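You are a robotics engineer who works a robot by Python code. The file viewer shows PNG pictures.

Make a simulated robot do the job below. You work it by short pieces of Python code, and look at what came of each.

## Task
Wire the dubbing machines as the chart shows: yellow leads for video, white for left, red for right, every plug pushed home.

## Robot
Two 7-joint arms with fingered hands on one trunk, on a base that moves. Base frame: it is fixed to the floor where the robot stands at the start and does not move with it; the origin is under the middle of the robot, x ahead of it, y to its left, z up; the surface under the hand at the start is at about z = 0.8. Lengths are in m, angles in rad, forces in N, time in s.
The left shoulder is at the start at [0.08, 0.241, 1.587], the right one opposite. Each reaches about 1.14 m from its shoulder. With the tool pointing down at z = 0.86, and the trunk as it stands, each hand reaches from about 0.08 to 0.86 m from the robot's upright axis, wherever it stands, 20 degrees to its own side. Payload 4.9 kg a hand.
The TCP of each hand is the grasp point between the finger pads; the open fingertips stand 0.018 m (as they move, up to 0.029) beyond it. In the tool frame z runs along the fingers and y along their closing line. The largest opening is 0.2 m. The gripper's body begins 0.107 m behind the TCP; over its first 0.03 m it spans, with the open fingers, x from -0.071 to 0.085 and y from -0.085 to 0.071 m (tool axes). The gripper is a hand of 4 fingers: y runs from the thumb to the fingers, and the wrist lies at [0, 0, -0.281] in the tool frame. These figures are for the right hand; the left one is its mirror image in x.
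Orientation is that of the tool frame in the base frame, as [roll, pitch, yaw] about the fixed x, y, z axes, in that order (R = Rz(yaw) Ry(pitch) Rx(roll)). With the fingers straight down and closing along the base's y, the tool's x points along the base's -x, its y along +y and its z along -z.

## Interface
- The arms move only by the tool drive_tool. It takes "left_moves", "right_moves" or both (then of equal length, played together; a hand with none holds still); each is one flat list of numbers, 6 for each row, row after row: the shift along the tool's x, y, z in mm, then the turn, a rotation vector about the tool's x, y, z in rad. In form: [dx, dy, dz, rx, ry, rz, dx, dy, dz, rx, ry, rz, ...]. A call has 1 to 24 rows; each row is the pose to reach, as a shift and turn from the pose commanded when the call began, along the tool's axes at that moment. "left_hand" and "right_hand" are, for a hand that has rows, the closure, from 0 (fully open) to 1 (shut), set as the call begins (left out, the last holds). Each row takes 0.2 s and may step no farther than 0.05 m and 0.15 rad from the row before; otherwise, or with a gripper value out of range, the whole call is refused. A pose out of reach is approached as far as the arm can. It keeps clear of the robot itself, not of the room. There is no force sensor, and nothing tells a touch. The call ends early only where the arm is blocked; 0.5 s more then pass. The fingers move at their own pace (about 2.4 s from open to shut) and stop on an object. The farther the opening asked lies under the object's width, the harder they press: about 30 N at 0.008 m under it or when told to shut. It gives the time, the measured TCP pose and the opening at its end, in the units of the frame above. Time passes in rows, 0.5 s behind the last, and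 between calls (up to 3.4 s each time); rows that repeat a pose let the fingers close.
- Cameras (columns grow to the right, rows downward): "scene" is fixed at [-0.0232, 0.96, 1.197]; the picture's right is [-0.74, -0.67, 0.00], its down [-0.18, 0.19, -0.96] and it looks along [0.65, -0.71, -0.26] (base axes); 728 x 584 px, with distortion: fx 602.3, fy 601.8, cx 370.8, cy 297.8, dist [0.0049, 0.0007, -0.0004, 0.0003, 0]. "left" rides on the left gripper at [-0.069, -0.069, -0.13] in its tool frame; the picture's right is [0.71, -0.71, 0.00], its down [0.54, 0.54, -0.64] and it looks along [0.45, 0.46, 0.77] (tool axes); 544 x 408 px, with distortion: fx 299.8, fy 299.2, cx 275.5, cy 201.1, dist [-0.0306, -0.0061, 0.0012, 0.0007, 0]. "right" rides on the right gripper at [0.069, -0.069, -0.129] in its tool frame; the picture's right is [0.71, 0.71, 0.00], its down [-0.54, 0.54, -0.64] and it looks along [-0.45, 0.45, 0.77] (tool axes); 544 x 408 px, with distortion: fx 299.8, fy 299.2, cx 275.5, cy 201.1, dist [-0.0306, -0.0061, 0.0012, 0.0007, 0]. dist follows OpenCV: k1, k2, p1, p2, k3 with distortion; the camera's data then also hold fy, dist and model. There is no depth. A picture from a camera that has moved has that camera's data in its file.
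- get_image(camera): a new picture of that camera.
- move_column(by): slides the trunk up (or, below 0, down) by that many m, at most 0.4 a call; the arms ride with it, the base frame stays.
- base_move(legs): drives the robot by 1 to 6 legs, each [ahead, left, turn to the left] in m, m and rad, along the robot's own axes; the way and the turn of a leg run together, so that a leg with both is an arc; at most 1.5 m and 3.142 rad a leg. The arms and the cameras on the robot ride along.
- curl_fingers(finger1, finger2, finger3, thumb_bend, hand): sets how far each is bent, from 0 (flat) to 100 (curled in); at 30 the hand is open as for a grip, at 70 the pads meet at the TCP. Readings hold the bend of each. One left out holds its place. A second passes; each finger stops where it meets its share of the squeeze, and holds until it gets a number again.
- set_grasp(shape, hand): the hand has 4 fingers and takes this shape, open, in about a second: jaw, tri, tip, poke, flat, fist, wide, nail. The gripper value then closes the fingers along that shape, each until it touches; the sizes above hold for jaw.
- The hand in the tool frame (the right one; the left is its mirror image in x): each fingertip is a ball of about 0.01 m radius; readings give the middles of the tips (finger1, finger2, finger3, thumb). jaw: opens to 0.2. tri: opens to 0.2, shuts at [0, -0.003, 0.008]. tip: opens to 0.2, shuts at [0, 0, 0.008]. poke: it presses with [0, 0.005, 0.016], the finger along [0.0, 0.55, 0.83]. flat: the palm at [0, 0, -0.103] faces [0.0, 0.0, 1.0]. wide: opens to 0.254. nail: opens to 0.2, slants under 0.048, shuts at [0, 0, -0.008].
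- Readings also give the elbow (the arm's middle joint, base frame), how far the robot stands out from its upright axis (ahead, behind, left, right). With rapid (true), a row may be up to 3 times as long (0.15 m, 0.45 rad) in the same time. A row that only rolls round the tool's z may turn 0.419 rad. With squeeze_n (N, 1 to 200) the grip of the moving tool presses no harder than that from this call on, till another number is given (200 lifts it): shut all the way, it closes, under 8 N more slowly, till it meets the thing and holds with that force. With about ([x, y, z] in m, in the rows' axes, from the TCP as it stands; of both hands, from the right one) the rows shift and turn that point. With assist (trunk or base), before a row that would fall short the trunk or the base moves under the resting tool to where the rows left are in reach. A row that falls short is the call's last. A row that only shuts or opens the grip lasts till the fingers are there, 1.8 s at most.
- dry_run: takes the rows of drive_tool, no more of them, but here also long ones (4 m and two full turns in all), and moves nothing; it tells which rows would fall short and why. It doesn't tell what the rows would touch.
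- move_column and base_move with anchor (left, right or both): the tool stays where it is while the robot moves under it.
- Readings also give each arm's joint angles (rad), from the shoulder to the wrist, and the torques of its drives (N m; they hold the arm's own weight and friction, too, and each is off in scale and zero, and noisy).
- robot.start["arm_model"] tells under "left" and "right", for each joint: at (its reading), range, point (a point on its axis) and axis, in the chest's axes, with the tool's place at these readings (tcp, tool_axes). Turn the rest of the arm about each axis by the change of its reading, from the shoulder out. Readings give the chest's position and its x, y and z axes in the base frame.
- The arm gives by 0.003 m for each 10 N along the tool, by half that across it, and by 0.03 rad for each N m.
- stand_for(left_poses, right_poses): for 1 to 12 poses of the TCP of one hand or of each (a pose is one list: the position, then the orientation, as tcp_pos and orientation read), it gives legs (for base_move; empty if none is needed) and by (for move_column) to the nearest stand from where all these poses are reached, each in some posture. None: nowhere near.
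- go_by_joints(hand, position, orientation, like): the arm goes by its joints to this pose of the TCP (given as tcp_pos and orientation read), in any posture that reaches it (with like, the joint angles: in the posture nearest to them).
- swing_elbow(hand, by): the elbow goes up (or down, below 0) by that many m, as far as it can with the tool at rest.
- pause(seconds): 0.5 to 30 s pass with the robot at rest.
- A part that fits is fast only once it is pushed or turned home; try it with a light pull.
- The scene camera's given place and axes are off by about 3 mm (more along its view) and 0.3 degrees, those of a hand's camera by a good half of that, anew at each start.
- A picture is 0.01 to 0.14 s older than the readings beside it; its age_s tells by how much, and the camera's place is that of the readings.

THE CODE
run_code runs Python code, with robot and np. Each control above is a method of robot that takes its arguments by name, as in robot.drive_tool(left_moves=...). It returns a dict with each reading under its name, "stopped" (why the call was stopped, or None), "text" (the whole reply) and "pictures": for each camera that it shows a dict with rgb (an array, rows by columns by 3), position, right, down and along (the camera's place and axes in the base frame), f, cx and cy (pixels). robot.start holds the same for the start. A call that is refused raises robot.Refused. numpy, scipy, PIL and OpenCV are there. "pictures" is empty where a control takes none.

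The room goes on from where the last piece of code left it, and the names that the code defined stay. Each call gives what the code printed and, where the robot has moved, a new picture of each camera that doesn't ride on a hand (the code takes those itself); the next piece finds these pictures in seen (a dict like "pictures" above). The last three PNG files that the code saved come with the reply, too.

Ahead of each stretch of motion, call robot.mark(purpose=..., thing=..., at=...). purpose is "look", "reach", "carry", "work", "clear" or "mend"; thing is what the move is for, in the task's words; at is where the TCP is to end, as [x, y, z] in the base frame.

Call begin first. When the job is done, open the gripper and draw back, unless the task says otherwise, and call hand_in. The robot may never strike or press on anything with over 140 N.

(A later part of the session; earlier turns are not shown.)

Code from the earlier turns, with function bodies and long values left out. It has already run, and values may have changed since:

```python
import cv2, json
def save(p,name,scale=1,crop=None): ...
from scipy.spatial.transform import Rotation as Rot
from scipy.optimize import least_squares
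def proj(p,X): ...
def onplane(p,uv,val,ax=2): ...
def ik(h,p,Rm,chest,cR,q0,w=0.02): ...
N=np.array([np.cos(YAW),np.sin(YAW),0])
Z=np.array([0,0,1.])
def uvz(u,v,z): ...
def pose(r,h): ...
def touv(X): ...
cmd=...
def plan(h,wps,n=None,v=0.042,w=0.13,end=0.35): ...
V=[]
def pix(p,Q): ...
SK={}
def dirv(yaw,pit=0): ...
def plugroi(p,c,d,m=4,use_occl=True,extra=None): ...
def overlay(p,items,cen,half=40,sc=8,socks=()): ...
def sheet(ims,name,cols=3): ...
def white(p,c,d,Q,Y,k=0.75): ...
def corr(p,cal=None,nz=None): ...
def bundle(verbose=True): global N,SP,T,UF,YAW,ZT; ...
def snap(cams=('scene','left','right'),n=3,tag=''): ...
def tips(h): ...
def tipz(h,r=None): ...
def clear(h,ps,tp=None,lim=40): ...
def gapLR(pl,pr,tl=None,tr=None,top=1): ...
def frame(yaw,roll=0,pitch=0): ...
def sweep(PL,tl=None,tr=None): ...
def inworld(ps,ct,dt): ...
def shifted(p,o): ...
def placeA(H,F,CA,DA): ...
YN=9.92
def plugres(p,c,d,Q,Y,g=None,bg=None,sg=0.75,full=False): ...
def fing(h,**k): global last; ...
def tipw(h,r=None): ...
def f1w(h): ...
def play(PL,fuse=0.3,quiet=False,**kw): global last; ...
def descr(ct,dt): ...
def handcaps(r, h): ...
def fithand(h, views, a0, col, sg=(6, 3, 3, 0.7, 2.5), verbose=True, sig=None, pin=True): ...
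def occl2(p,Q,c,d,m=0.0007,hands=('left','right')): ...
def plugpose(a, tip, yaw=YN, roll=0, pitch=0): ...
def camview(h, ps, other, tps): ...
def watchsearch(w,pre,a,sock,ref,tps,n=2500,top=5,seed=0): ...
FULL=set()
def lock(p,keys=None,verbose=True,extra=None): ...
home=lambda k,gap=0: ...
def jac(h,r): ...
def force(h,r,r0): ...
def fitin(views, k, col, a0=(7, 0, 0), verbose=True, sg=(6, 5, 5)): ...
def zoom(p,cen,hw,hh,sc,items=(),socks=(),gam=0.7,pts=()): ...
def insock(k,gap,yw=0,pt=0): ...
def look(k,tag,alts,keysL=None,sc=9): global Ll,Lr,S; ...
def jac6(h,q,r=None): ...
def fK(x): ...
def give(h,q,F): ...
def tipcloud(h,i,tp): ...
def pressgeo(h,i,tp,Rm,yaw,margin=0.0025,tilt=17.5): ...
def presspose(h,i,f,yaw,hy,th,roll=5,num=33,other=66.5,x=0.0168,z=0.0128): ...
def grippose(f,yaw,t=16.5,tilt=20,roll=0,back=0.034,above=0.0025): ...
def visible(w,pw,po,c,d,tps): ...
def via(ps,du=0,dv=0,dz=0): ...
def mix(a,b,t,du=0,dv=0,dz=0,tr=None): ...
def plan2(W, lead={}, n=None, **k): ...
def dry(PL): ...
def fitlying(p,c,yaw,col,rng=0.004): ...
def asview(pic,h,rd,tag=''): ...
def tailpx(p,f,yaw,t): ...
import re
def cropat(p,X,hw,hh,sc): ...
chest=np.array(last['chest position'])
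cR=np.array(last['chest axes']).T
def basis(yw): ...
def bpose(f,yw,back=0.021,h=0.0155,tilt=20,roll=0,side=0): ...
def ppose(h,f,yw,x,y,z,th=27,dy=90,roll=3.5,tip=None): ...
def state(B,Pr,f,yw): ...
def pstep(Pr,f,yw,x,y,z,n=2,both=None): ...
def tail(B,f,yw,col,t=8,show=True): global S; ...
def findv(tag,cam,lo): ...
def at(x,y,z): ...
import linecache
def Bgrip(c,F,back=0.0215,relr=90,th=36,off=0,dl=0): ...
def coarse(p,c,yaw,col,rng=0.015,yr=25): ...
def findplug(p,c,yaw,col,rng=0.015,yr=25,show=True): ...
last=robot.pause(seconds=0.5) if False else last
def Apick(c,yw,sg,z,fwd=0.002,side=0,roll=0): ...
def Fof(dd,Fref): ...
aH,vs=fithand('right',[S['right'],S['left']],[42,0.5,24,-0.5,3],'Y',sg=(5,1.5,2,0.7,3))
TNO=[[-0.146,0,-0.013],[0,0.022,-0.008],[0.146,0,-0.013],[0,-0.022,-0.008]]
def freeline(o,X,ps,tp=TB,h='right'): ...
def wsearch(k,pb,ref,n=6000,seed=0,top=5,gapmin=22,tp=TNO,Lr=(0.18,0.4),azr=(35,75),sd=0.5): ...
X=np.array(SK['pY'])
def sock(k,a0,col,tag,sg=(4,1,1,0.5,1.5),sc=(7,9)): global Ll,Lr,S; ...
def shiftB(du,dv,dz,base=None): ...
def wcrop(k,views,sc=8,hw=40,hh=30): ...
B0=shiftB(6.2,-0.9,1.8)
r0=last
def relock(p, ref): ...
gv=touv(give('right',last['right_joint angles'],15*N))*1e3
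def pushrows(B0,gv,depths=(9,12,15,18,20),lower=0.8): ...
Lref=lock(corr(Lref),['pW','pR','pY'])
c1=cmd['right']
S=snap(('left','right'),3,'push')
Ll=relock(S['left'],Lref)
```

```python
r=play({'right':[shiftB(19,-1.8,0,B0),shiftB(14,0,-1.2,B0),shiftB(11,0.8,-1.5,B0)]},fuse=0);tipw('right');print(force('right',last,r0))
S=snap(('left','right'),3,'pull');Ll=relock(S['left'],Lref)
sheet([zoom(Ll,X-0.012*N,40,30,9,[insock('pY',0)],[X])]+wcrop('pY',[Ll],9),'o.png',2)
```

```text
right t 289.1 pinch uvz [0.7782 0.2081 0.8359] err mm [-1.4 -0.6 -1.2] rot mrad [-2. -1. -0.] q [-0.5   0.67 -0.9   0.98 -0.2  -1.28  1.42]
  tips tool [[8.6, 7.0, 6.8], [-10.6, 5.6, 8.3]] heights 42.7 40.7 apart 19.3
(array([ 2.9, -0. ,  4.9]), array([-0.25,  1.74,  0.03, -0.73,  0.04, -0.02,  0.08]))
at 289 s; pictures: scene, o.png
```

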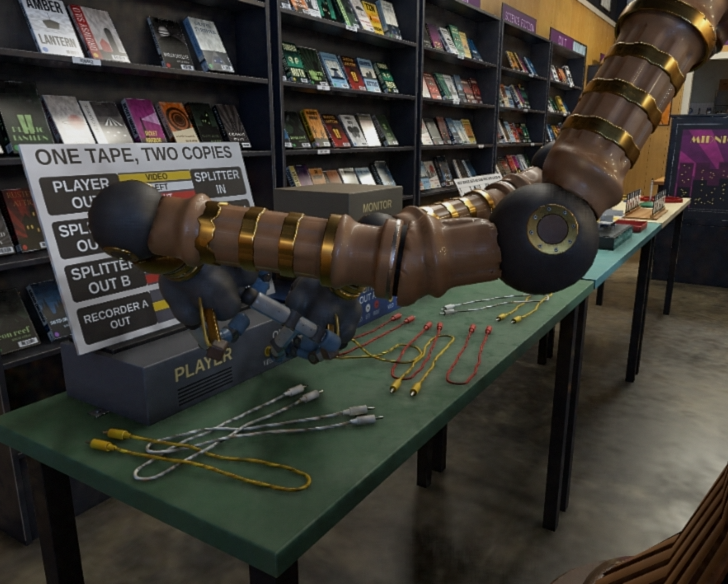

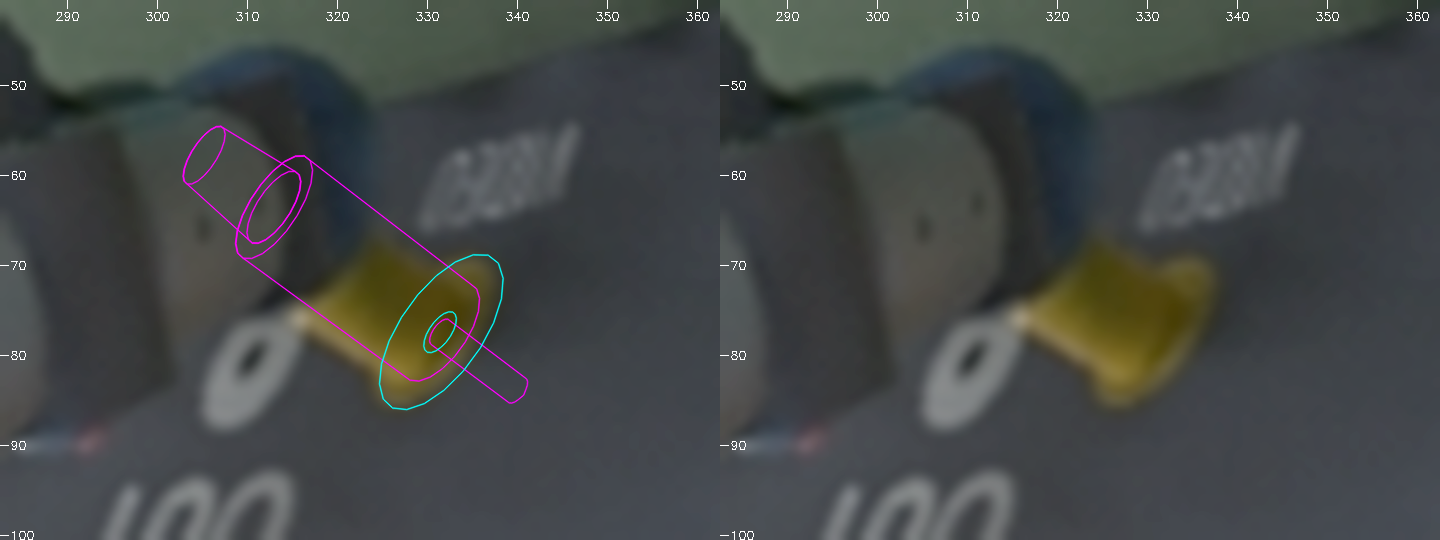

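```python
FULL.add('pY');DONE={'inY':'Y2b','pY':'Y2a'}
def upd():
    global chest,cR
    chest=np.array(last['chest position']);cR=np.array(last['chest axes']).T
upd()
def b2(x,y): return np.array([x,y,ZT+0.006])
PLG={'Y3a':(b2(0.553,0.259),113),'Y3b':(b2(0.5205,0.248),113),'W1a':(b2(0.661,0.380),-90),'W1b':(b2(0.627,0.378),-90),'W2a':(b2(0.536,0.366),-120),'W2b':(b2(0.507,0.381),-120),'Y1a':(b2(0.727,0.640),20),'Y1b':(b2(0.716,0.669),20),'R1a':(b2(0.80,-0.045),-80),'R1b':(b2(0.765,-0.05),-80),'R2a':(b2(0.71,-0.04),-65),'R2b':(b2(0.688,-0.05),-65),'R3a':(b2(0.627,-0.086),-65),'R3b':(b2(0.597,-0.100),-65),'W3a':(b2(0.758,-0.185),85),'W3b':(b2(0.733,-0.155),85),'Y4a':(b2(0.624,-0.197),95),'Y4b':(b2(0.590,-0.204),95)}
def best(h,ps,q0=None,ch=None):
    q0=np.array(last[h+'_joint angles']) if q0 is None else q0;out=[];sgn=1 if h=='left' else -1
    for j7 in(-2,0,2):
      for qq in([0,0.3,0,1.6,0,-1.3,j7],[0.7*sgn,0.3,-0.8*sgn,1.6,0.5*sgn,-1.5,j7]):
        q,ep,er=ik(h,ps[0],ps[1],chest if ch is None else ch,cR,np.array(qq,float));out.append((ep*1e3+er*300,q))
    e,q=min(out,key=lambda o:(round(o[0],0),abs(o[1][5])+0.3*abs(o[1][6])))
    return 'err %.1f q %s'%(e,np.round(q,2))
for k,(c_,y_) in PLG.items(): print(k,touv(c_)[:2],best('left',Apick(c_,y_,1,0.002)),clear('left',Apick(c_,y_,1,0.008),TNO,15))
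for k in SK:
    if k not in FULL: print(k,touv(SK[k]),best('right',plugpose(aH,np.array(SK[k])+0.014*N)))
```

```text
Y3a [0.5894 0.1598] err 0.1 q [ 0.99 -0.16 -0.85  1.91 -0.13 -1.8   0.04] {'table': (1.2, 'f2.14')}
Y3b [0.5554 0.1546] err 0.1 q [ 1.13 -0.32 -0.87  1.98 -0.25 -1.76 -0.12] {'table': (1.2, 'f2.14')}
W1a [0.7166 0.2604] err 0.1 q [ 1.17  0.61 -1.52  1.55  0.61 -1.58 -2.98] {'table': (1.2, 'f2.14')}
W1b [0.6828 0.2643] err 0.1 q [ 1.3   0.59 -1.62  1.64  0.59 -1.61 -2.98] {'table': (1.2, 'f2.14')}
W2a [0.591  0.2682] err 0.1 q [ 1.28  1.16 -2.21  1.87  0.93 -1.15 -2.98] {'table': (1.2, 'f2.14')}
W2b [0.5651 0.2879] err 0.1 q [ 1.33  1.2  -2.27  1.91  0.92 -1.12 -2.98] {'table': (1.2, 'f2.14')}
Y1a [0.8264 0.5052] err 0.2 q [ 0.79  0.86 -0.92  0.69  0.66 -1.36 -1.65] {'player': (-13.0, 'f2.2'), 'table': (1.2, 'f2.14')}
Y1b [0.8206 0.5356] err 0.2 q [ 0.78  0.89 -0.89  0.6   0.67 -1.33 -1.72] {'player': (-7.4, 'f2.4'), 'table': (1.2, 'f2.14')}
R1a [ 0.7803 -0.1822] err 0.2 q [ 0.03  0.81 -1.26  1.03  0.77 -1.41 -2.21] {'split': (-13.0, 'th.2'), 'mon': (-21.0, 'palm'), 'table': (1.2, 'f2.14')}
R1b [ 0.7449 -0.1811] err 0.1 q [ 0.11  0.78 -1.34  1.17  0.76 -1.45 -2.13] {'split': (-12.2, 'th.4'), 'mon': (-17.6, 'cam'), 'table': (1.2, 'f2.14')}
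R2a [ 0.6925 -0.1617] err 0.1 q [ 0.26  0.71 -1.45  1.38  0.7  -1.51 -1.8 ] {'table': (1.2, 'f2.14')}
R2b [ 0.6691 -0.1678] err 0.1 q [ 0.28  0.7  -1.49  1.44  0.69 -1.52 -1.75] {'table': (1.2, 'f2.14')}
R3a [ 0.6028 -0.1928] err 0.1 q [ 0.3   0.67 -1.6   1.56  0.67 -1.55 -1.61] {'table': (1.2, 'f2.14')}
R3b [ 0.5708 -0.2014] err 0.1 q [ 0.31  0.66 -1.65  1.61  0.66 -1.56 -1.54] {'table': (1.2, 'f2.14')}
W3a [ 0.7148 -0.3128] err 0.1 q [-0.84  0.62  0.24  0.93 -0.14 -1.54  0.37] {'table': (1.2, 'f2.14')}
W3b [ 0.6953 -0.279 ] err 0.1 q [-0.82  0.51  0.2   1.12 -0.1  -1.62  0.36] {'table': (1.2, 'f2.14')}
Y4a [ 0.5807 -0.3016] err 0.1 q [-0.89  0.33  0.05  1.38 -0.02 -1.71  0.74] {'table': (1.2, 'f2.14')}
Y4b [ 0.546  -0.3026] err 0.1 q [-0.88  0.28 -0.03  1.45  0.01 -1.73  0.81] {'table': (1.2, 'f2.14')}
pW [0.8191 0.1712 0.8347] err 0.2 q [-1.36  0.59  0.87  1.1  -0.94 -0.97  0.83]
pR [0.8191 0.1352 0.8347] err 0.2 q [-1.43  0.54  0.96  1.21 -0.89 -0.97  0.75]
inW [0.8194 0.0158 0.8347] err 0.2 q [-1.56  0.35  1.13  1.5  -0.67 -1.03  0.57]
inR [ 0.8194 -0.0203  0.8347] err 0.2 q [-1.39  0.2   0.87  1.57 -0.55 -1.1   0.63]
aY [ 0.8194 -0.0834  0.8346] err 0.2 q [-1.14  0.07  0.62  1.67 -0.43 -1.13  0.62]
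aW [ 0.8194 -0.1194  0.8346] err 0.2 q [-1.03  0.02  0.54  1.72 -0.38 -1.12  0.59]
aR [ 0.8194 -0.1555  0.8346] err 0.2 q [-0.18 -0.02 -0.24  1.76 -0.33 -1.1   0.52]
bY [ 0.8194 -0.2184  0.8346] err 0.2 q [-0.03 -0.07 -0.24  1.81 -0.25 -1.06  0.35]
bW [ 0.8194 -0.2545  0.8346] err 0.1 q [ 0.04 -0.09 -0.22  1.83 -0.19 -1.04  0.26]
bR [ 0.8194 -0.2905  0.8346] err 0.1 q [ 0.1  -0.11 -0.2   1.84 -0.12 -1.03  0.16]
RBY [ 0.8193 -0.3733  0.8348] err 0.1 q [-0.12 -0.11  0.18  1.85  0.04 -1.02 -0.02]
RBW [ 0.8193 -0.4093  0.8348] err 0.1 q [-0.67 -0.14  0.75  1.84  0.11 -1.02 -0.01]
RBR [ 0.8193 -0.4454  0.8348] err 0.1 q [-0.63 -0.13  0.81  1.82  0.18 -1.02 -0.12]
RAY [ 0.8192 -0.3733  0.9247] err 0.1 q [-0.57 -0.09  0.62  2.03  0.04 -1.24  0.02]
RAW [ 0.8192 -0.4094  0.9247] err 0.0 q [-0.66 -0.09  0.79  2.02  0.11 -1.24 -0.05]
RAR [ 0.8192 -0.4454  0.9247] err 0.2 q [-0.87 -0.11  1.06  2.01  0.17 -1.24 -0.1 ]
mon [ 0.8193 -0.2293  0.9247] err 0.1 q [-0.07 -0.04 -0.18  2.   -0.21 -1.27  0.29]
RAo [ 0.8193 -0.5091  0.9247] err 0.2 q [-0.57 -0.01  0.97  1.96  0.25 -1.28 -0.33]
at 289 s; pictures: none, as the robot has not moved
```

```python
def handover(v,u=0.63,z=0.885,yaw=YN+25,roll=-48,pitch=10): return uvz(u,v,z),frame(yaw,roll,pitch)
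def release(k):
    robot.mark(purpose='clear',thing='right hand off the plug in '+NAME[k],at=[float(x) for x in cmd['right'][0]+uvz(-0.03,0,0.04)])
    fing('right',finger1=67,finger3=67)
NAME={'pY':'Player OUT video','pW':'Player OUT left','pR':'Player OUT right','inY':'Splitter IN video','inW':'Splitter IN left','inR':'Splitter IN right','aY':'Splitter OUT A video','aW':'Splitter OUT A left','aR':'Splitter OUT A right','bY':'Splitter OUT B video','bW':'Splitter OUT B left','bR':'Splitter OUT B right','RBY':'Recorder B IN video','RBW':'Recorder B IN left','RBR':'Recorder B IN right','RAY':'Recorder A IN video','RAW':'Recorder A IN left','RAR':'Recorder A IN right','mon':'Monitor IN','RAo':'Recorder A OUT'}
TBO=[[0.018,0,0.008],[0,-0.024,-0.06],[-0.018,0,0.008],[0,0.017,-0.018]]
H,FH=handover(-0.27)
waitB=Bgrip(H,FH,relr=100,th=37,off=0.17)
c,yw=PLG['W3a'];hv=Apick(c,yw,1,0.055,side=0.004)
c1=cmd['right'];c0=cmd['left']
WR=[via(c1,du=-0.012,dz=0.016),via(c1,du=-0.05,dv=-0.02,dz=0.06),mix(via(c1,du=-0.08,dz=0.09),waitB,0.5),waitB]
WL=[mix(via(c0,du=-0.08,dv=0.02),via(hv,dz=0.1),0.12,tr=0.25),mix(via(c0,du=-0.08),via(hv,dz=0.08),0.6,tr=0.85),via(hv,dz=0.02,dv=0.03),hv]
PL=plan2({'left':WL,'right':WR},lead={'left':3},v=0.048,w=0.14);print(len(PL['left']),sweep(PL,TNO,TBO),touv(waitB[0]));dry(PL)
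```

```text
20 ((4.9, 'f1.14', 'f1.13', 12), {('left', 'rec'): (24.3, 'f2.4', 19)}) [ 0.5488 -0.4315  0.9489]
every row is in reach
at 289 s; pictures: scene
```

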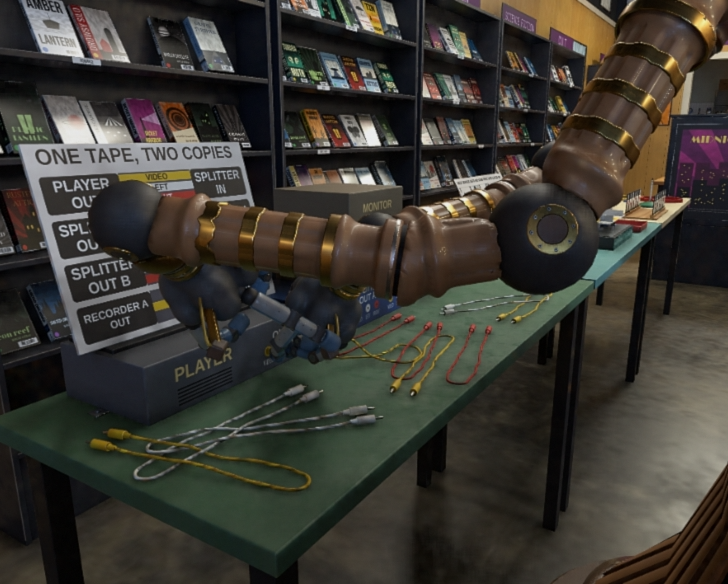

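```python
def planboth(WL,WR,first,tl,tr,gap=22,leads=range(0,14),v=0.048,w=0.14,end=0.35):
    # the hand 'first' goes at its own pace; the other starts as early as the gap allows
    P={'left':plan('left',WL,v=v,w=w,end=end),'right':plan('right',WR,v=v,w=w,end=end)};o='left' if first=='right' else 'right';bst=None
    g0=min(gapLR(cmd['left'],cmd['right'],tl,tr)[0][0],gapLR(WL[-1],WR[-1],tl,tr)[0][0],gap+1)-1
    for ld in leads:
        n=max(len(P[first]),ld+len(P[o]));Wo=WL if o=='left' else WR
        PL={first:P[first]+[P[first][-1]]*(n-len(P[first])),o:[cmd[o]]*ld+plan(o,Wo,n-ld,v=v,w=w,end=end)}
        sw=sweep(PL,tl,tr)
        if bst is None or sw[0][0]>bst[1][0][0]: bst=(PL,sw,ld)
        if sw[0][0]>=g0: break
    print('rows',len(bst[0]['left']),'lead',bst[2],bst[1]);return bst[0],bst[1]
PL,sw=planboth(WL,WR,'right',TNO,TBO)
if sw[0][0]>15:
    release('pY')
    robot.mark(purpose='reach',thing='white lead for Splitter OUT B to Recorder B, first plug',at=[float(x) for x in hv[0]])
    r=play(PL)
    S=snap(('scene','left','right'),3,'W3');Ll=lock(S['left'])
    save(S['left'],'a.png',2);save(S['right'],'b.png',2)
    for k in('W3a','W3b'): PLG[k]=findplug(Ll,*PLG[k],'W')
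```

```text
rows 19 lead 2 ((26.1, 'f1.14', 'cam', 0), {('left', 'rec'): (24.3, 'f2.4', 18)})
right t 290.4 [67.0, 100.0, 67.0, 83.0] [[16.5, 0.1, 8.3], [1.1, -23.6, -60.6], [-17.8, 0.8, 9.1], [-0.3, 17.4, -19.1]]
right t 296.1 pinch uvz [ 0.5506 -0.4254  0.9452] err mm [-0.9 -0.8 -0.6] rot mrad [-2. -1. -2.] q [-0.04 -0.14  0.87  1.83  1.32 -2.   -0.57]
left t 296.1 pinch uvz [ 0.7102 -0.3117  0.8444] err mm [-1.2 -1.9 -1.2] rot mrad [-0. -3. -2.] q [-0.19  0.79 -1.11  1.13  0.68 -1.55  0.85]
left lock mm [ 1.4 -2.2 -0.5] mrad [-1.1  0.1 -2.5] [('aW', [-0.1, -0.1]), ('aR', [-0.1, 0.1]), ('bY', [-0.1, -0.0]), ('bW', [-0.0, -0.1]), ('bR', [0.0, 0.1]), ('RBY', [-0.0, 0.0])]
coarse [ 0.7169 -0.3145  0.8046] 84 0.85 fine [ 0.7168 -0.3117  0.8046] 87.9 q 0.95 seen 0.67
coarse [ 0.6933 -0.2786  0.8046] 75 0.33 fine [ 0.7002 -0.2782  0.8046] 76.3 q 0.93 seen 0.05
at 296 s; pictures: scene, a.png, b.png
```

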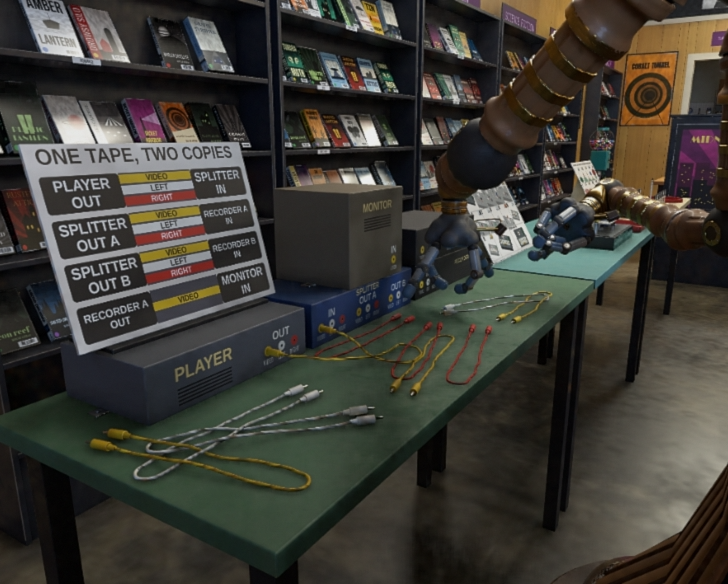

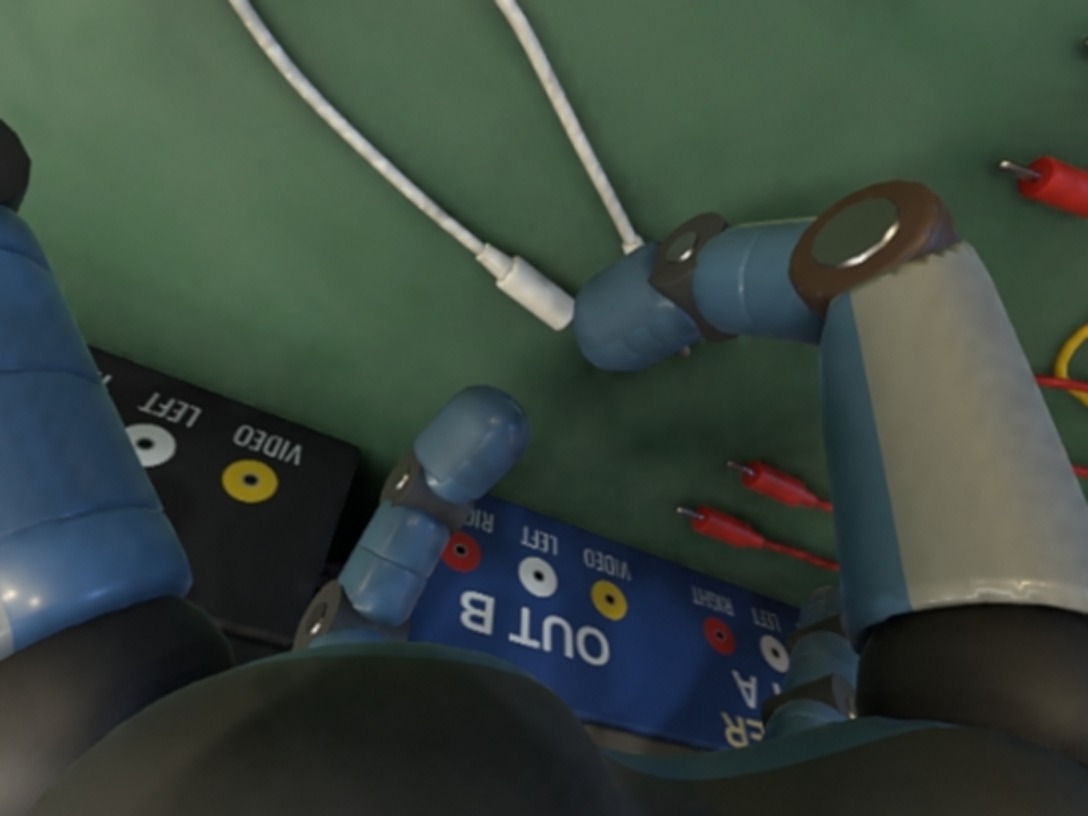

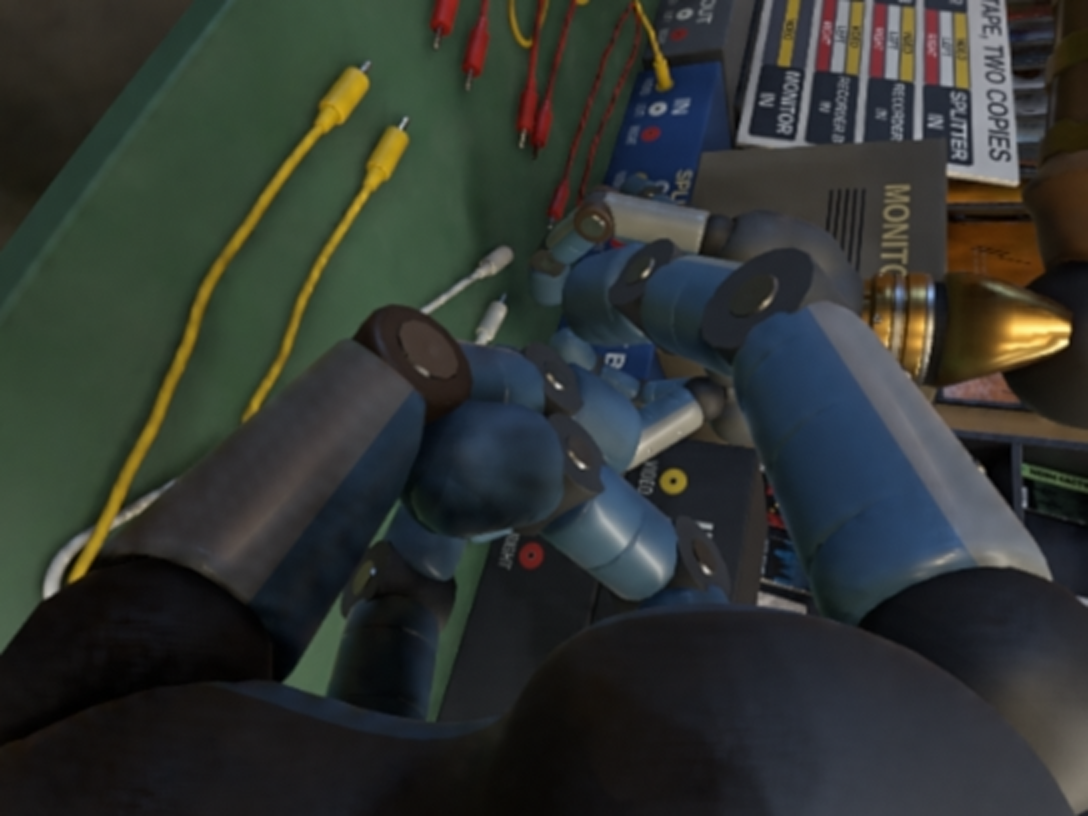

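```python
def plugcaps(c,yw,cord=0.05):
    d=dirv(np.radians(yw));o=[]
    for s_ in np.arange(-0.011,0.0115,0.002): o.append(np.r_[c+s_*d,0.006])
    for s_ in np.arange(0.015,0.026,0.003): o.append(np.r_[c+s_*d,0.0016])
    for s_ in np.arange(0.015,0.023,0.003): o.append(np.r_[c-s_*d,0.004])
    for s_ in np.arange(0.025,0.025+cord,0.003): o.append(np.r_[c-s_*d-Z*min(0.004,(s_-0.023)*0.12),0.0022])
    return np.array(o)
def nailgap(ps,obs,half=0.022):
    P=[];
    for sg_ in(1,-1):
        for t in np.linspace(0,1,7): P.append([0,sg_*(half+0.0257*t),-0.0085-0.0083*t,0.0128-0.0015*t])
    P=np.array(P);C=ps[0]+P[:,:3]@ps[1].T
    return (np.linalg.norm(C[:,None]-obs[None,:,:3],axis=2)-P[:,3:]-obs[None,:,3]).min()*1e3
ZA=0.0042   # TCP height at which the nails touch the table
def approachA(c,yw,obs,fwd=0.003,over=0.003,verbose=True):
    G_=lambda s,h:Apick(c,yw,1,ZA+h,fwd,s)
    if obs is None or nailgap(G_(0,0),obs)>0.5: return [G_(0,0.014),G_(0,-over)],0
    cand=[s for s in np.arange(-0.034,0.0341,0.001) if nailgap(G_(s,0),obs)>0.3]
    sf=min(cand,key=abs);sn=np.sign(sf)
    if abs(sf)<=0.005: return [G_(sf,0.014),G_(sf,-over)],sf
    s0=sn*0.005;h0=next(h for h in np.arange(0,0.02,0.0005) if nailgap(G_(s0,h),obs)>0)
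    if verbose: print('sweep from %.0f (h %.1f) to %.0f'%(s0*1e3,h0*1e3,sf*1e3))
    return [G_(s0,h0+0.012),G_(s0,h0),G_(sf,0),G_(sf,-over)],sf
e1=onplane(Ll,np.array([316,122.5]),ZT+0.006);e2=onplane(Ll,np.array([343.5,176.5]),ZT+0.006);dd_=(e2-e1)/np.linalg.norm(e2-e1);print(np.linalg.norm(e2-e1))
PLG['W3b']=(e1+0.023*dd_,np.degrees(np.arctan2(dd_[1],dd_[0])));print(touv(PLG['W3b'][0]),PLG['W3b'][1])
c,yw=PLG['W3a'];obs=plugcaps(*PLG['W3b'])
wp,sf=approachA(c,yw,obs);print(sf,clear('left',wp[-1],TNO,20))
sheet([zoom(Ll,c,70,50,7,[(c,dirv(np.radians(yw))),(PLG['W3b'][0],dd_)])],'o.png')
print(touv(Ll['hp']['left'][0]-cmd['left'][0])*1e3)
```

```text
0.047806867767454235
[ 0.6982 -0.2752  0.8046] 69.17741838294297
sweep from -5 (h 2.5) to -13
-0.012999999999999984 {'split': (9.7, 'f2.4'), 'rec': (6.1, 'f2.4'), 'table': (-5.6, 'f2.14')}
[ 0.4974 -3.4855 -1.346 ]
at 296 s; pictures: o.png
```

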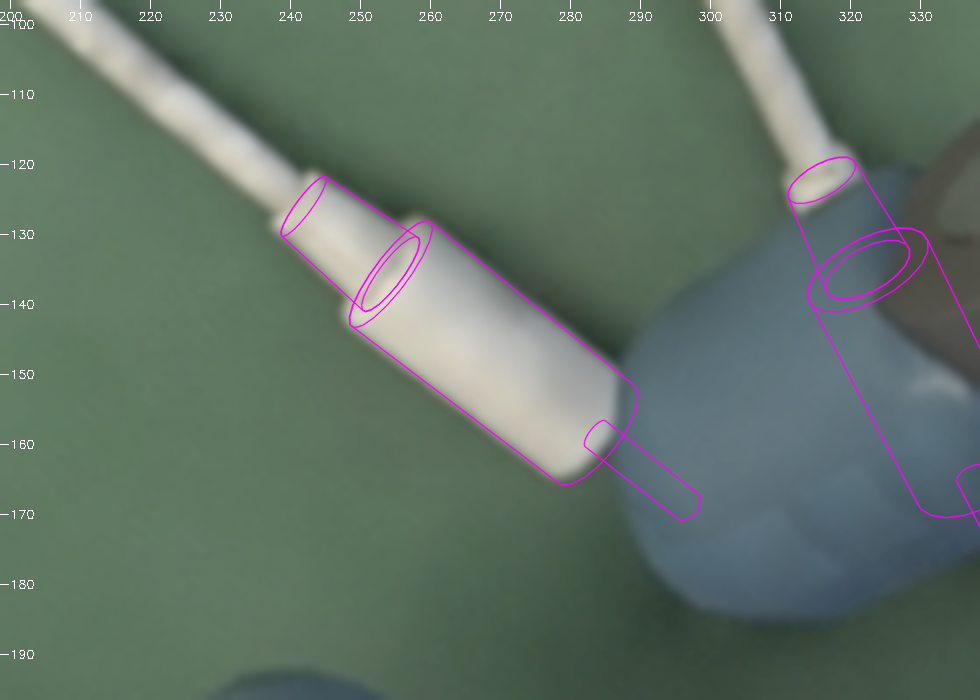

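```python
def relp(h,target,p=None,k=0.7):
    tp=(p or {}).get('hp',{}).get(h) or pose(last,h)
    dR=Rot.from_matrix(cmd[h][1]@tp[1].T).as_rotvec()
    return (target[0]+k*(cmd[h][0]-tp[0]),Rot.from_rotvec(k*dR).as_matrix()@target[1])
def pickA(c,yw,obs,p,thing,fwd=0.003):
    global S,PICK
    wp,sf=approachA(c,yw,obs,fwd);print('end clear',clear('left',wp[-1],TNO,15));wp=[relp('left',w_,p) for w_ in wp]
    if len(wp)==2: R_=plan('left',[wp[0]],v=0.025,end=0.8)+[mix(wp[0],wp[1],0.6),wp[1]]
    else:
        n=max(1,int(np.ceil(abs(sf)/0.009)));R_=plan('left',[wp[0]],v=0.025,end=0.8)+[wp[1]]+[mix(wp[1],wp[2],(i+1)/n) for i in range(n)]+[wp[3]]
    robot.mark(purpose='reach',thing=thing,at=[float(x) for x in wp[-1][0]])
    play({'left':R_},fuse=0);tipz('left');pa=snap(('left',),1,'down')['left']
    g=cmd['left'];play({'left':[g]*3},fuse=0,left_hand=0.975,squeeze_n=12,quiet=True)
    robot.mark(purpose='carry',thing=thing+', to the right hand',at=[float(x) for x in H])
    play({'left':[via(g,dz=0.008*(i+1),du=-0.001*i) for i in range(3)]},fuse=0,quiet=True)
    t=np.array(last['left_fingertips']);sp=(t[1,1]-t[3,1])*1e3;print('spacing %.1f'%sp,end=' ');tips('left')
    S=snap(('left',),3,'lift');cr=(170,90,400,270)
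    sheet([cv2.resize(q['rgb'][cr[1]:cr[3],cr[0]:cr[2]],None,fx=3,fy=3,interpolation=cv2.INTER_CUBIC) for q in(pa,S['left'])],'a.png',2)
    return sp
THING='white lead for Splitter OUT B to Recorder B, first plug'
sp=pickA(c,yw,obs,Ll,THING)
```

```text
sweep from -5 (h 2.5) to -13
end clear {'split': (9.7, 'f2.4'), 'rec': (6.1, 'f2.4'), 'table': (-5.6, 'f2.14')}
left t 297.8 pinch uvz [ 0.7291 -0.3091  0.7912] err mm [-0.6 -0.2 -1.6] rot mrad [ 4.  3. -7.] q [-0.27  0.8  -1.06  0.91  0.69 -1.42  0.82]
tip heights mm f2 9.7 th 10.1
spacing 26.6 t 300.1 [23.0, 75.0, 23.0, 63.0] [[-121.3, 0.4, 3.4], [0.2, 12.9, -10.5], [120.0, -0.4, 4.7], [0.6, -13.7, -9.1]]
at 300 s; pictures: scene, a.png
```

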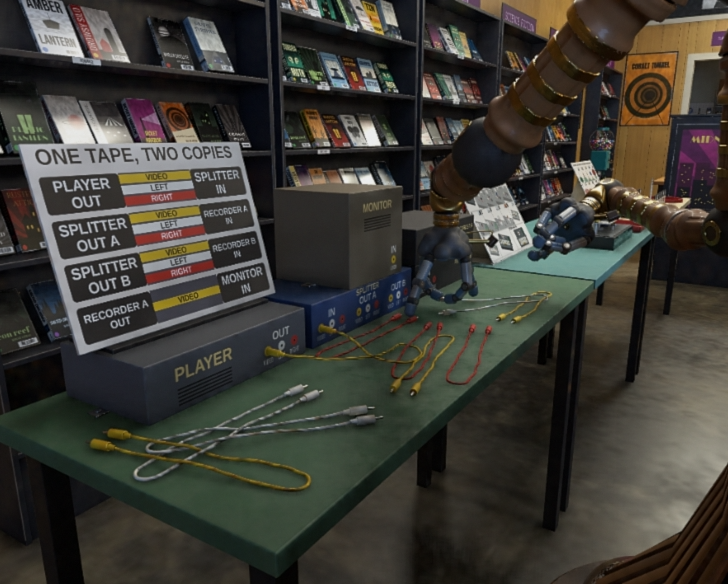

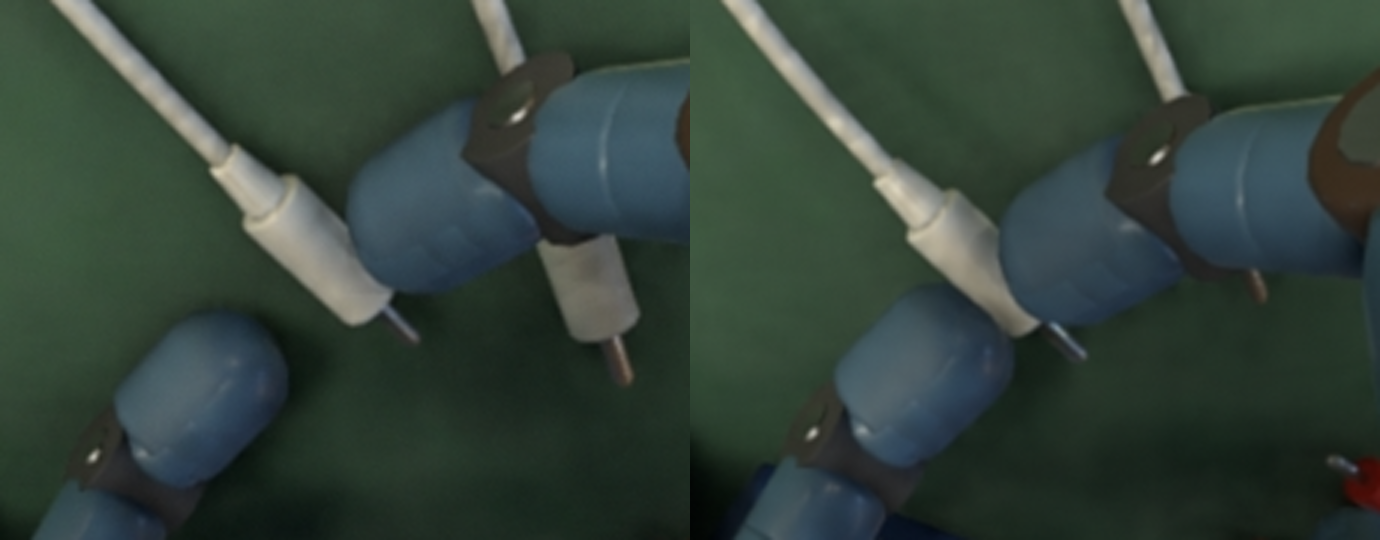

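```python
def fitgen(views,fn,a0,sg,sig,starts=None,its=3,verbose=True,sc=None):
    # fn(a)->(c,d) in the base frame; sig: how far each view may be off (m)
    nv=len(views);a0=np.array(a0,float);sg=np.array(sg,float);n=len(a0);sc=np.minimum(sg,2.0);res=[]
    for st in starts or [a0]:
        a=np.array(st,float);c,d=fn(a);sp=np.array([s_*p['f']/((c-p['position'])@p['along']) for s_,p in zip(sig,views)]);off=np.zeros((nv,2))
        for it in range(its):
            c,d=fn(a);D=[]
            for i,p in enumerate(views):
                q=shifted(p,off[i]);Qa=plugroi(q,c,d,5 if it==0 else 4,False)
                if len(Qa)<30: continue
                m=occl2(p,Qa,c,d)
                if (~m).sum()>30: Y=pix(p,Qa[~m]);D.append((i,Qa[~m],Y@white(q,c,d,Qa[~m],Y,0.5)))
            def f(e):
                e=e-10;aa=a+e[:n]*sc;oo=off+e[n:].reshape(-1,2)*np.minimum(sp,1)[:,None];c,d=fn(aa);o=[(aa-a0)/sg,(oo/sp[:,None]).ravel()]
                for i,Q,Y in D:
                    w=min(1,12/np.sqrt(len(Q)));r_=plugres(shifted(views[i],oo[i]),c,d,Q,Y).ravel()/6;o.append(np.sign(r_)*np.sqrt(2*(np.sqrt(1+r_*r_)-1))*w*0.7)
                return np.concatenate(o)
            s=least_squares(f,np.ones(n+2*nv)*10,diff_step=0.004,max_nfev=12);e=s.x-10;a=a+e[:n]*sc;off=off+e[n:].reshape(-1,2)*np.minimum(sp,1)[:,None]
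            if np.abs(e).max()<0.2: break
        c,d=fn(a);qs=[(views[i]['cam'],len(Q),round(float(1-plugres(shifted(views[i],off[i]),c,d,Q,Y).var(0).sum()/Y.var(0).sum()),2),np.round(off[i],1).tolist()) for i,Q,Y in D]
        sd=np.sqrt(np.diag(np.linalg.inv(s.jac.T@s.jac)))[:n]*sc
        res.append((-sum(q_[2]*np.sqrt(q_[1]) for q_ in qs)/max(1,sum(np.sqrt(q_[1]) for q_ in qs))+0.002*(((a-a0)/sg)**2).sum(),a,off,qs,sd))
    _,a,off,qs,sd=min(res,key=lambda r_:r_[0])
    if verbose: print('fit',np.round(a,1),'sd',np.round(sd,1),qs)
    return a,[shifted(p,o) for p,o in zip(views,off)]
def atool(a):
    dt=np.array([1,np.tan(np.radians(a[3])),np.tan(np.radians(a[4]))]);return np.array(a[:3])*1e-3,dt/np.linalg.norm(dt)
def fitA(p,a1=None):
    t=np.array(p['read']['left_fingertips'])*1e3;ps=pose(p['read'],'left');a0=[-2.5,(t[1,1]+t[3,1])/2,(t[1,2]+t[3,2])/2+7.3,0,0]
    st=[[x,a0[1],a0[2],0,0] for x in(-6,-2.5,1)] if a1 is None else [a1,[a1[0],a0[1],a0[2],0,0]]
    a,vs=fitgen([p],lambda a:inworld(ps,*atool(a)),a0,(5,0.8,0.9,6,8),[1e-4],st)
    cd=inworld(ps,*atool(a));return a,zoom(vs[0],cd[0],70,55,5,[cd])
aA,im=fitA(S['left']);sheet([im],'a.png')
def meetplan(H,FH,aA,vias=None):
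    a=placeA(H,FH,*atool(aA));b=Bgrip(H,FH,relr=100,th=37,off=0.04,back=0.026)
    WL=(vias or [mix(cmd['left'],a,0.45,dz=0.012,tr=0.35)])+[a]
    return planboth(WL,[b],'left',None,None,gap=15,w=0.12,v=0.042)+(a,)
H,FH=handover(-0.29,0.64)
PL,sw,a=meetplan(H,FH,aA);dry(PL)
```

```text
fit [-2.2 -0.7 -0.7  7.7  6.7] sd [0.3 0.4 0.6 0.7 1.2] [('left', 1342, 0.95, [0.0, -0.1])]
rows 11 lead 6 ((9.2, 'f1.13', 'th.4', 10), {('left', 'table'): (20.0, 'f3.14', 0)})
every row is in reach
at 300 s; pictures: scene, a.png
```

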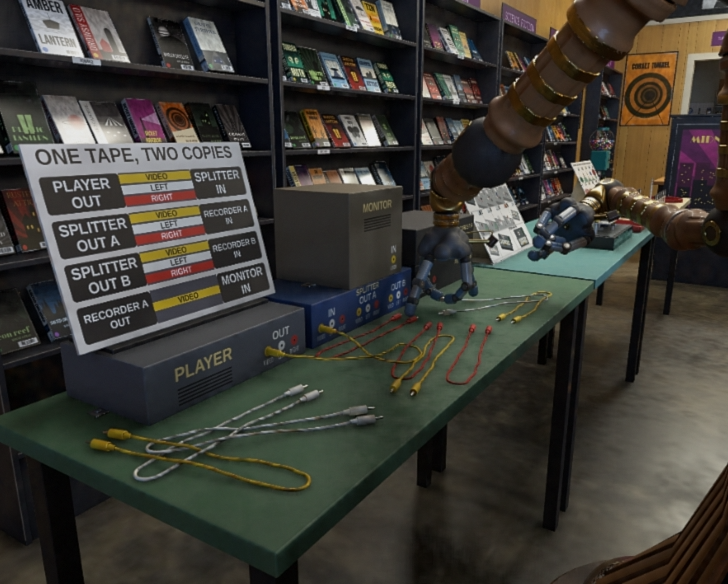

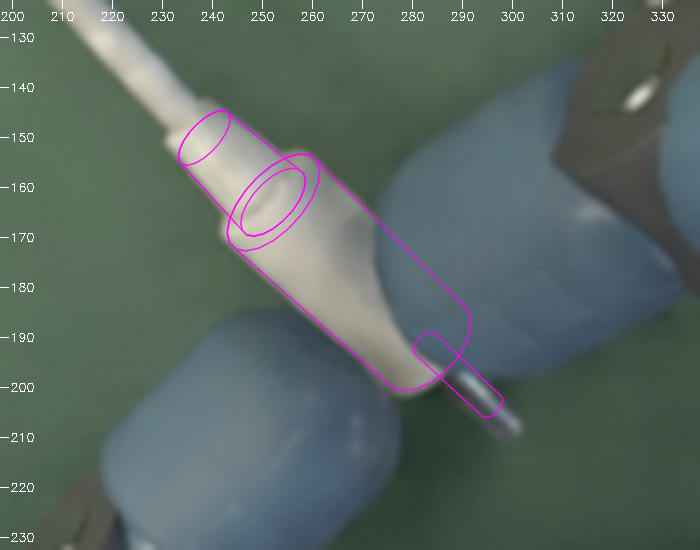

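```python
from scipy.ndimage import map_coordinates,gaussian_filter1d
def samp(p,Q): return np.stack([map_coordinates(p['rgb'][...,k].astype(float),[Q[...,1],Q[...,0]],order=1,mode='nearest') for k in range(3)],-1)
def pintip(p,c,d):
    a=proj(p,c+0.019*d);b=proj(p,c+0.027*d);L=np.linalg.norm(b-a);e=(b-a)/L;n=np.array([-e[1],e[0]]);mm=p['f']/((c-p['position'])@p['along'])*1e-3
    s=np.arange(0,2.0*L+2,0.25);bst=None
    for lat in np.arange(-1.5,1.6,0.5)*mm:
        Q=a+s[:,None,None]*e+(lat+np.array([-3.6,-3,-0.8,0,0.8,3,3.6])*mm)[None,:,None]*n;Y=samp(p,Q)
        l_,r_=Y[:,:2].mean(1),Y[:,5:].mean(1);ct=np.minimum(np.linalg.norm(Y[:,2:5]-l_[:,None],axis=2).mean(1),np.linalg.norm(Y[:,2:5]-r_[:,None],axis=2).mean(1))
        m=np.median(ct[s<0.7*L])
        if bst is None or m>bst[0]: bst=(m,lat,ct)
    m,lat,ct=bst;bg=np.median(ct[s>1.65*L])
    if m<12 or bg>0.35*m: return None
    cs=np.cumsum(np.clip((ct-bg)/(m-bg),0,1)-0.42);k=cs.argmax()
    return a+s[k]*e+lat*n,e
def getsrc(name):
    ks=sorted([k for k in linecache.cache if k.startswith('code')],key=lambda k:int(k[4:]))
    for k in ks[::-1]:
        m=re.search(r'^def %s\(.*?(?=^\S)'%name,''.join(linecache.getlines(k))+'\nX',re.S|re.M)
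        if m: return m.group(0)
FG=getsrc('fitgen').replace("c,d=fn(a);D=[]","c,d=fn(a);D=[];PT=[(i,pintip(shifted(p,off[i]),c,d)) for i,p in enumerate(views) if pins and it>0 and not occl2(p,proj(p,np.array([c+0.021*d,c+0.031*d])),c,d).any()];PT=[x for x in PT if x[1] is not None]").replace("sc=None):","sc=None,pins=True):").replace("                return np.concatenate(o)","                for i,(q_,e_) in PT: o.append([(proj(shifted(views[i],oo[i]),c+0.027*d)-q_)@e_/0.25])\n                return np.concatenate(o)").replace("if np.abs(e).max()<0.2: break","if np.abs(e).max()<0.2 and it>0: break").replace("print('fit',","print('fit (%d pins)'%len(PT),")
exec(FG)
aA,im=fitA(S['left']);sheet([im],'a.png')
PL,sw,a=meetplan(H,FH,aA)
if sw[0][0]>5:
    robot.mark(purpose='carry',thing=THING+', to the right hand',at=[float(x) for x in a[0]])
    r=play(PL);tips('left')
    S=snap(('left','right'),3,'meet');aA,im2=fitA(S['left'],aA);sheet([im,im2],'a.png',2)
    cc,dd=inworld(cmd['left'],*atool(aA));sheet([overlay(S['right'],[(cc,dd)],cc,83,4)],'b.png')
```

```text
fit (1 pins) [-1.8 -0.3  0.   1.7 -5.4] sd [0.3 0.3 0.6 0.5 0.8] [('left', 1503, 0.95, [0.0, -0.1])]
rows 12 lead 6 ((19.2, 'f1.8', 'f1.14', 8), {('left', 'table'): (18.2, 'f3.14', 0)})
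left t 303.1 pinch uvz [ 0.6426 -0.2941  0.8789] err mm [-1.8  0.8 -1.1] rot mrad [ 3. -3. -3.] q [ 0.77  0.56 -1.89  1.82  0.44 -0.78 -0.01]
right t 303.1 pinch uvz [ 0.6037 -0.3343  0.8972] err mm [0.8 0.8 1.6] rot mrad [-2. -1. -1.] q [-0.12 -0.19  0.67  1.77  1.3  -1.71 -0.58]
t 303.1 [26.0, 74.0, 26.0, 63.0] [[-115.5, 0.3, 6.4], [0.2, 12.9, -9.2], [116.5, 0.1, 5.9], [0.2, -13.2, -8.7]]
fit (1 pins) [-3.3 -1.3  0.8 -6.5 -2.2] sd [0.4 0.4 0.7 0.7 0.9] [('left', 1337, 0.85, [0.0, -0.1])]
at 303 s; pictures: scene, a.png, b.png
```

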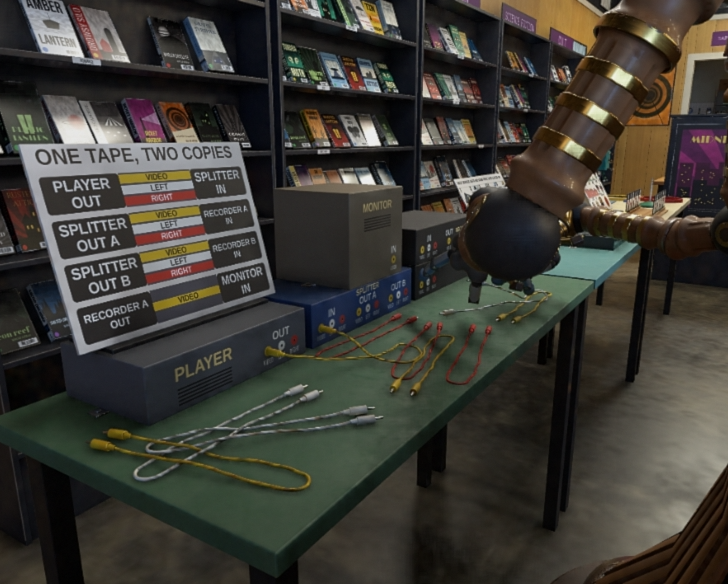

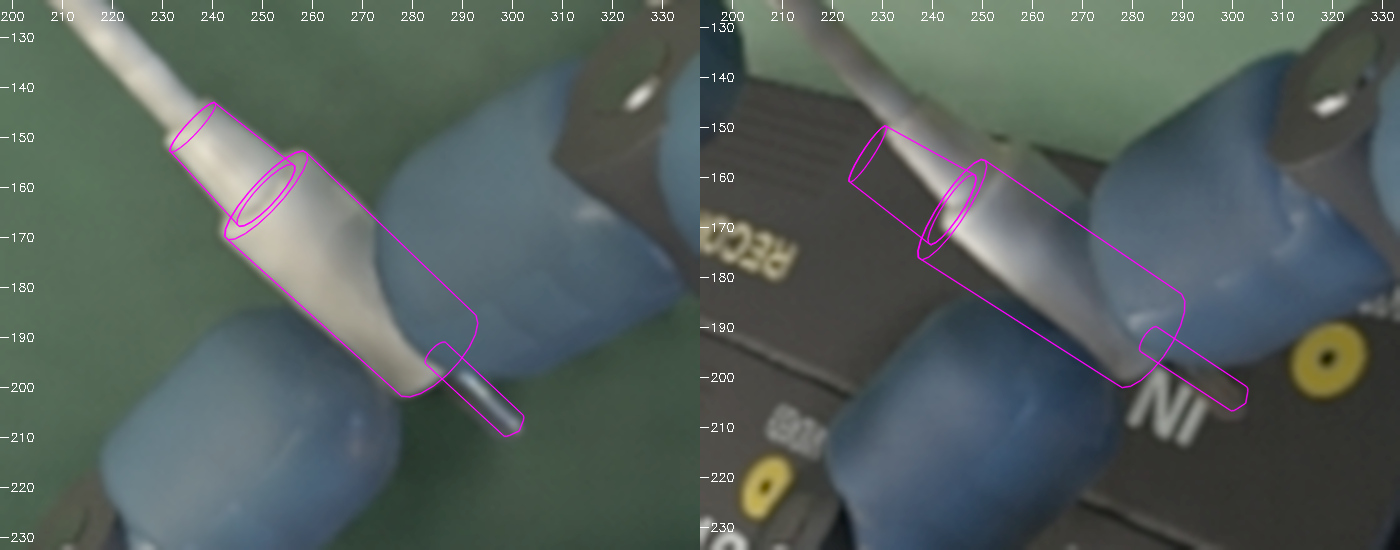

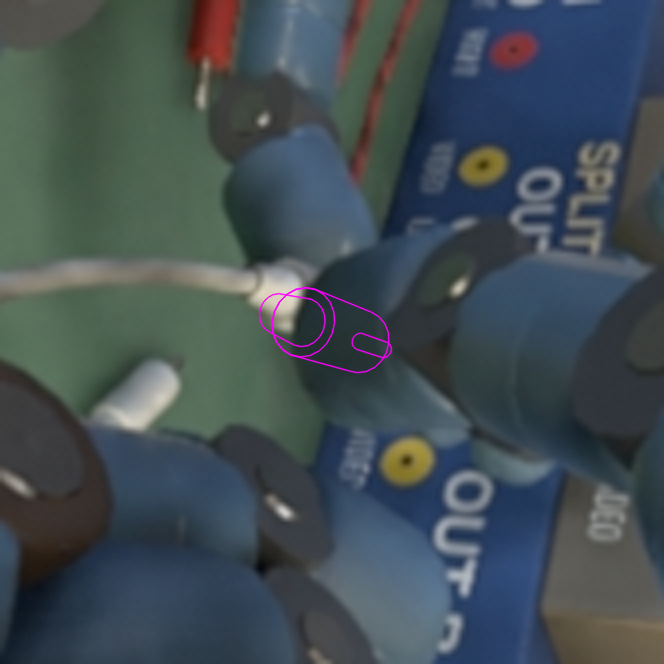

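```python
aL=np.array([-1.8,-0.3,0.0,1.7,-5.4])
def showA(a,S):
    cd=inworld(pose(S['left']['read'],'left'),*atool(a));return [zoom(S['left'],cd[0],60,48,6,[cd]),zoom(S['right'],cd[0]-0.015*cd[1],40,32,9,[cd])]
sheet(showA(aL,S),'a.png',2)
```

```text
at 303 s; pictures: a.png
```

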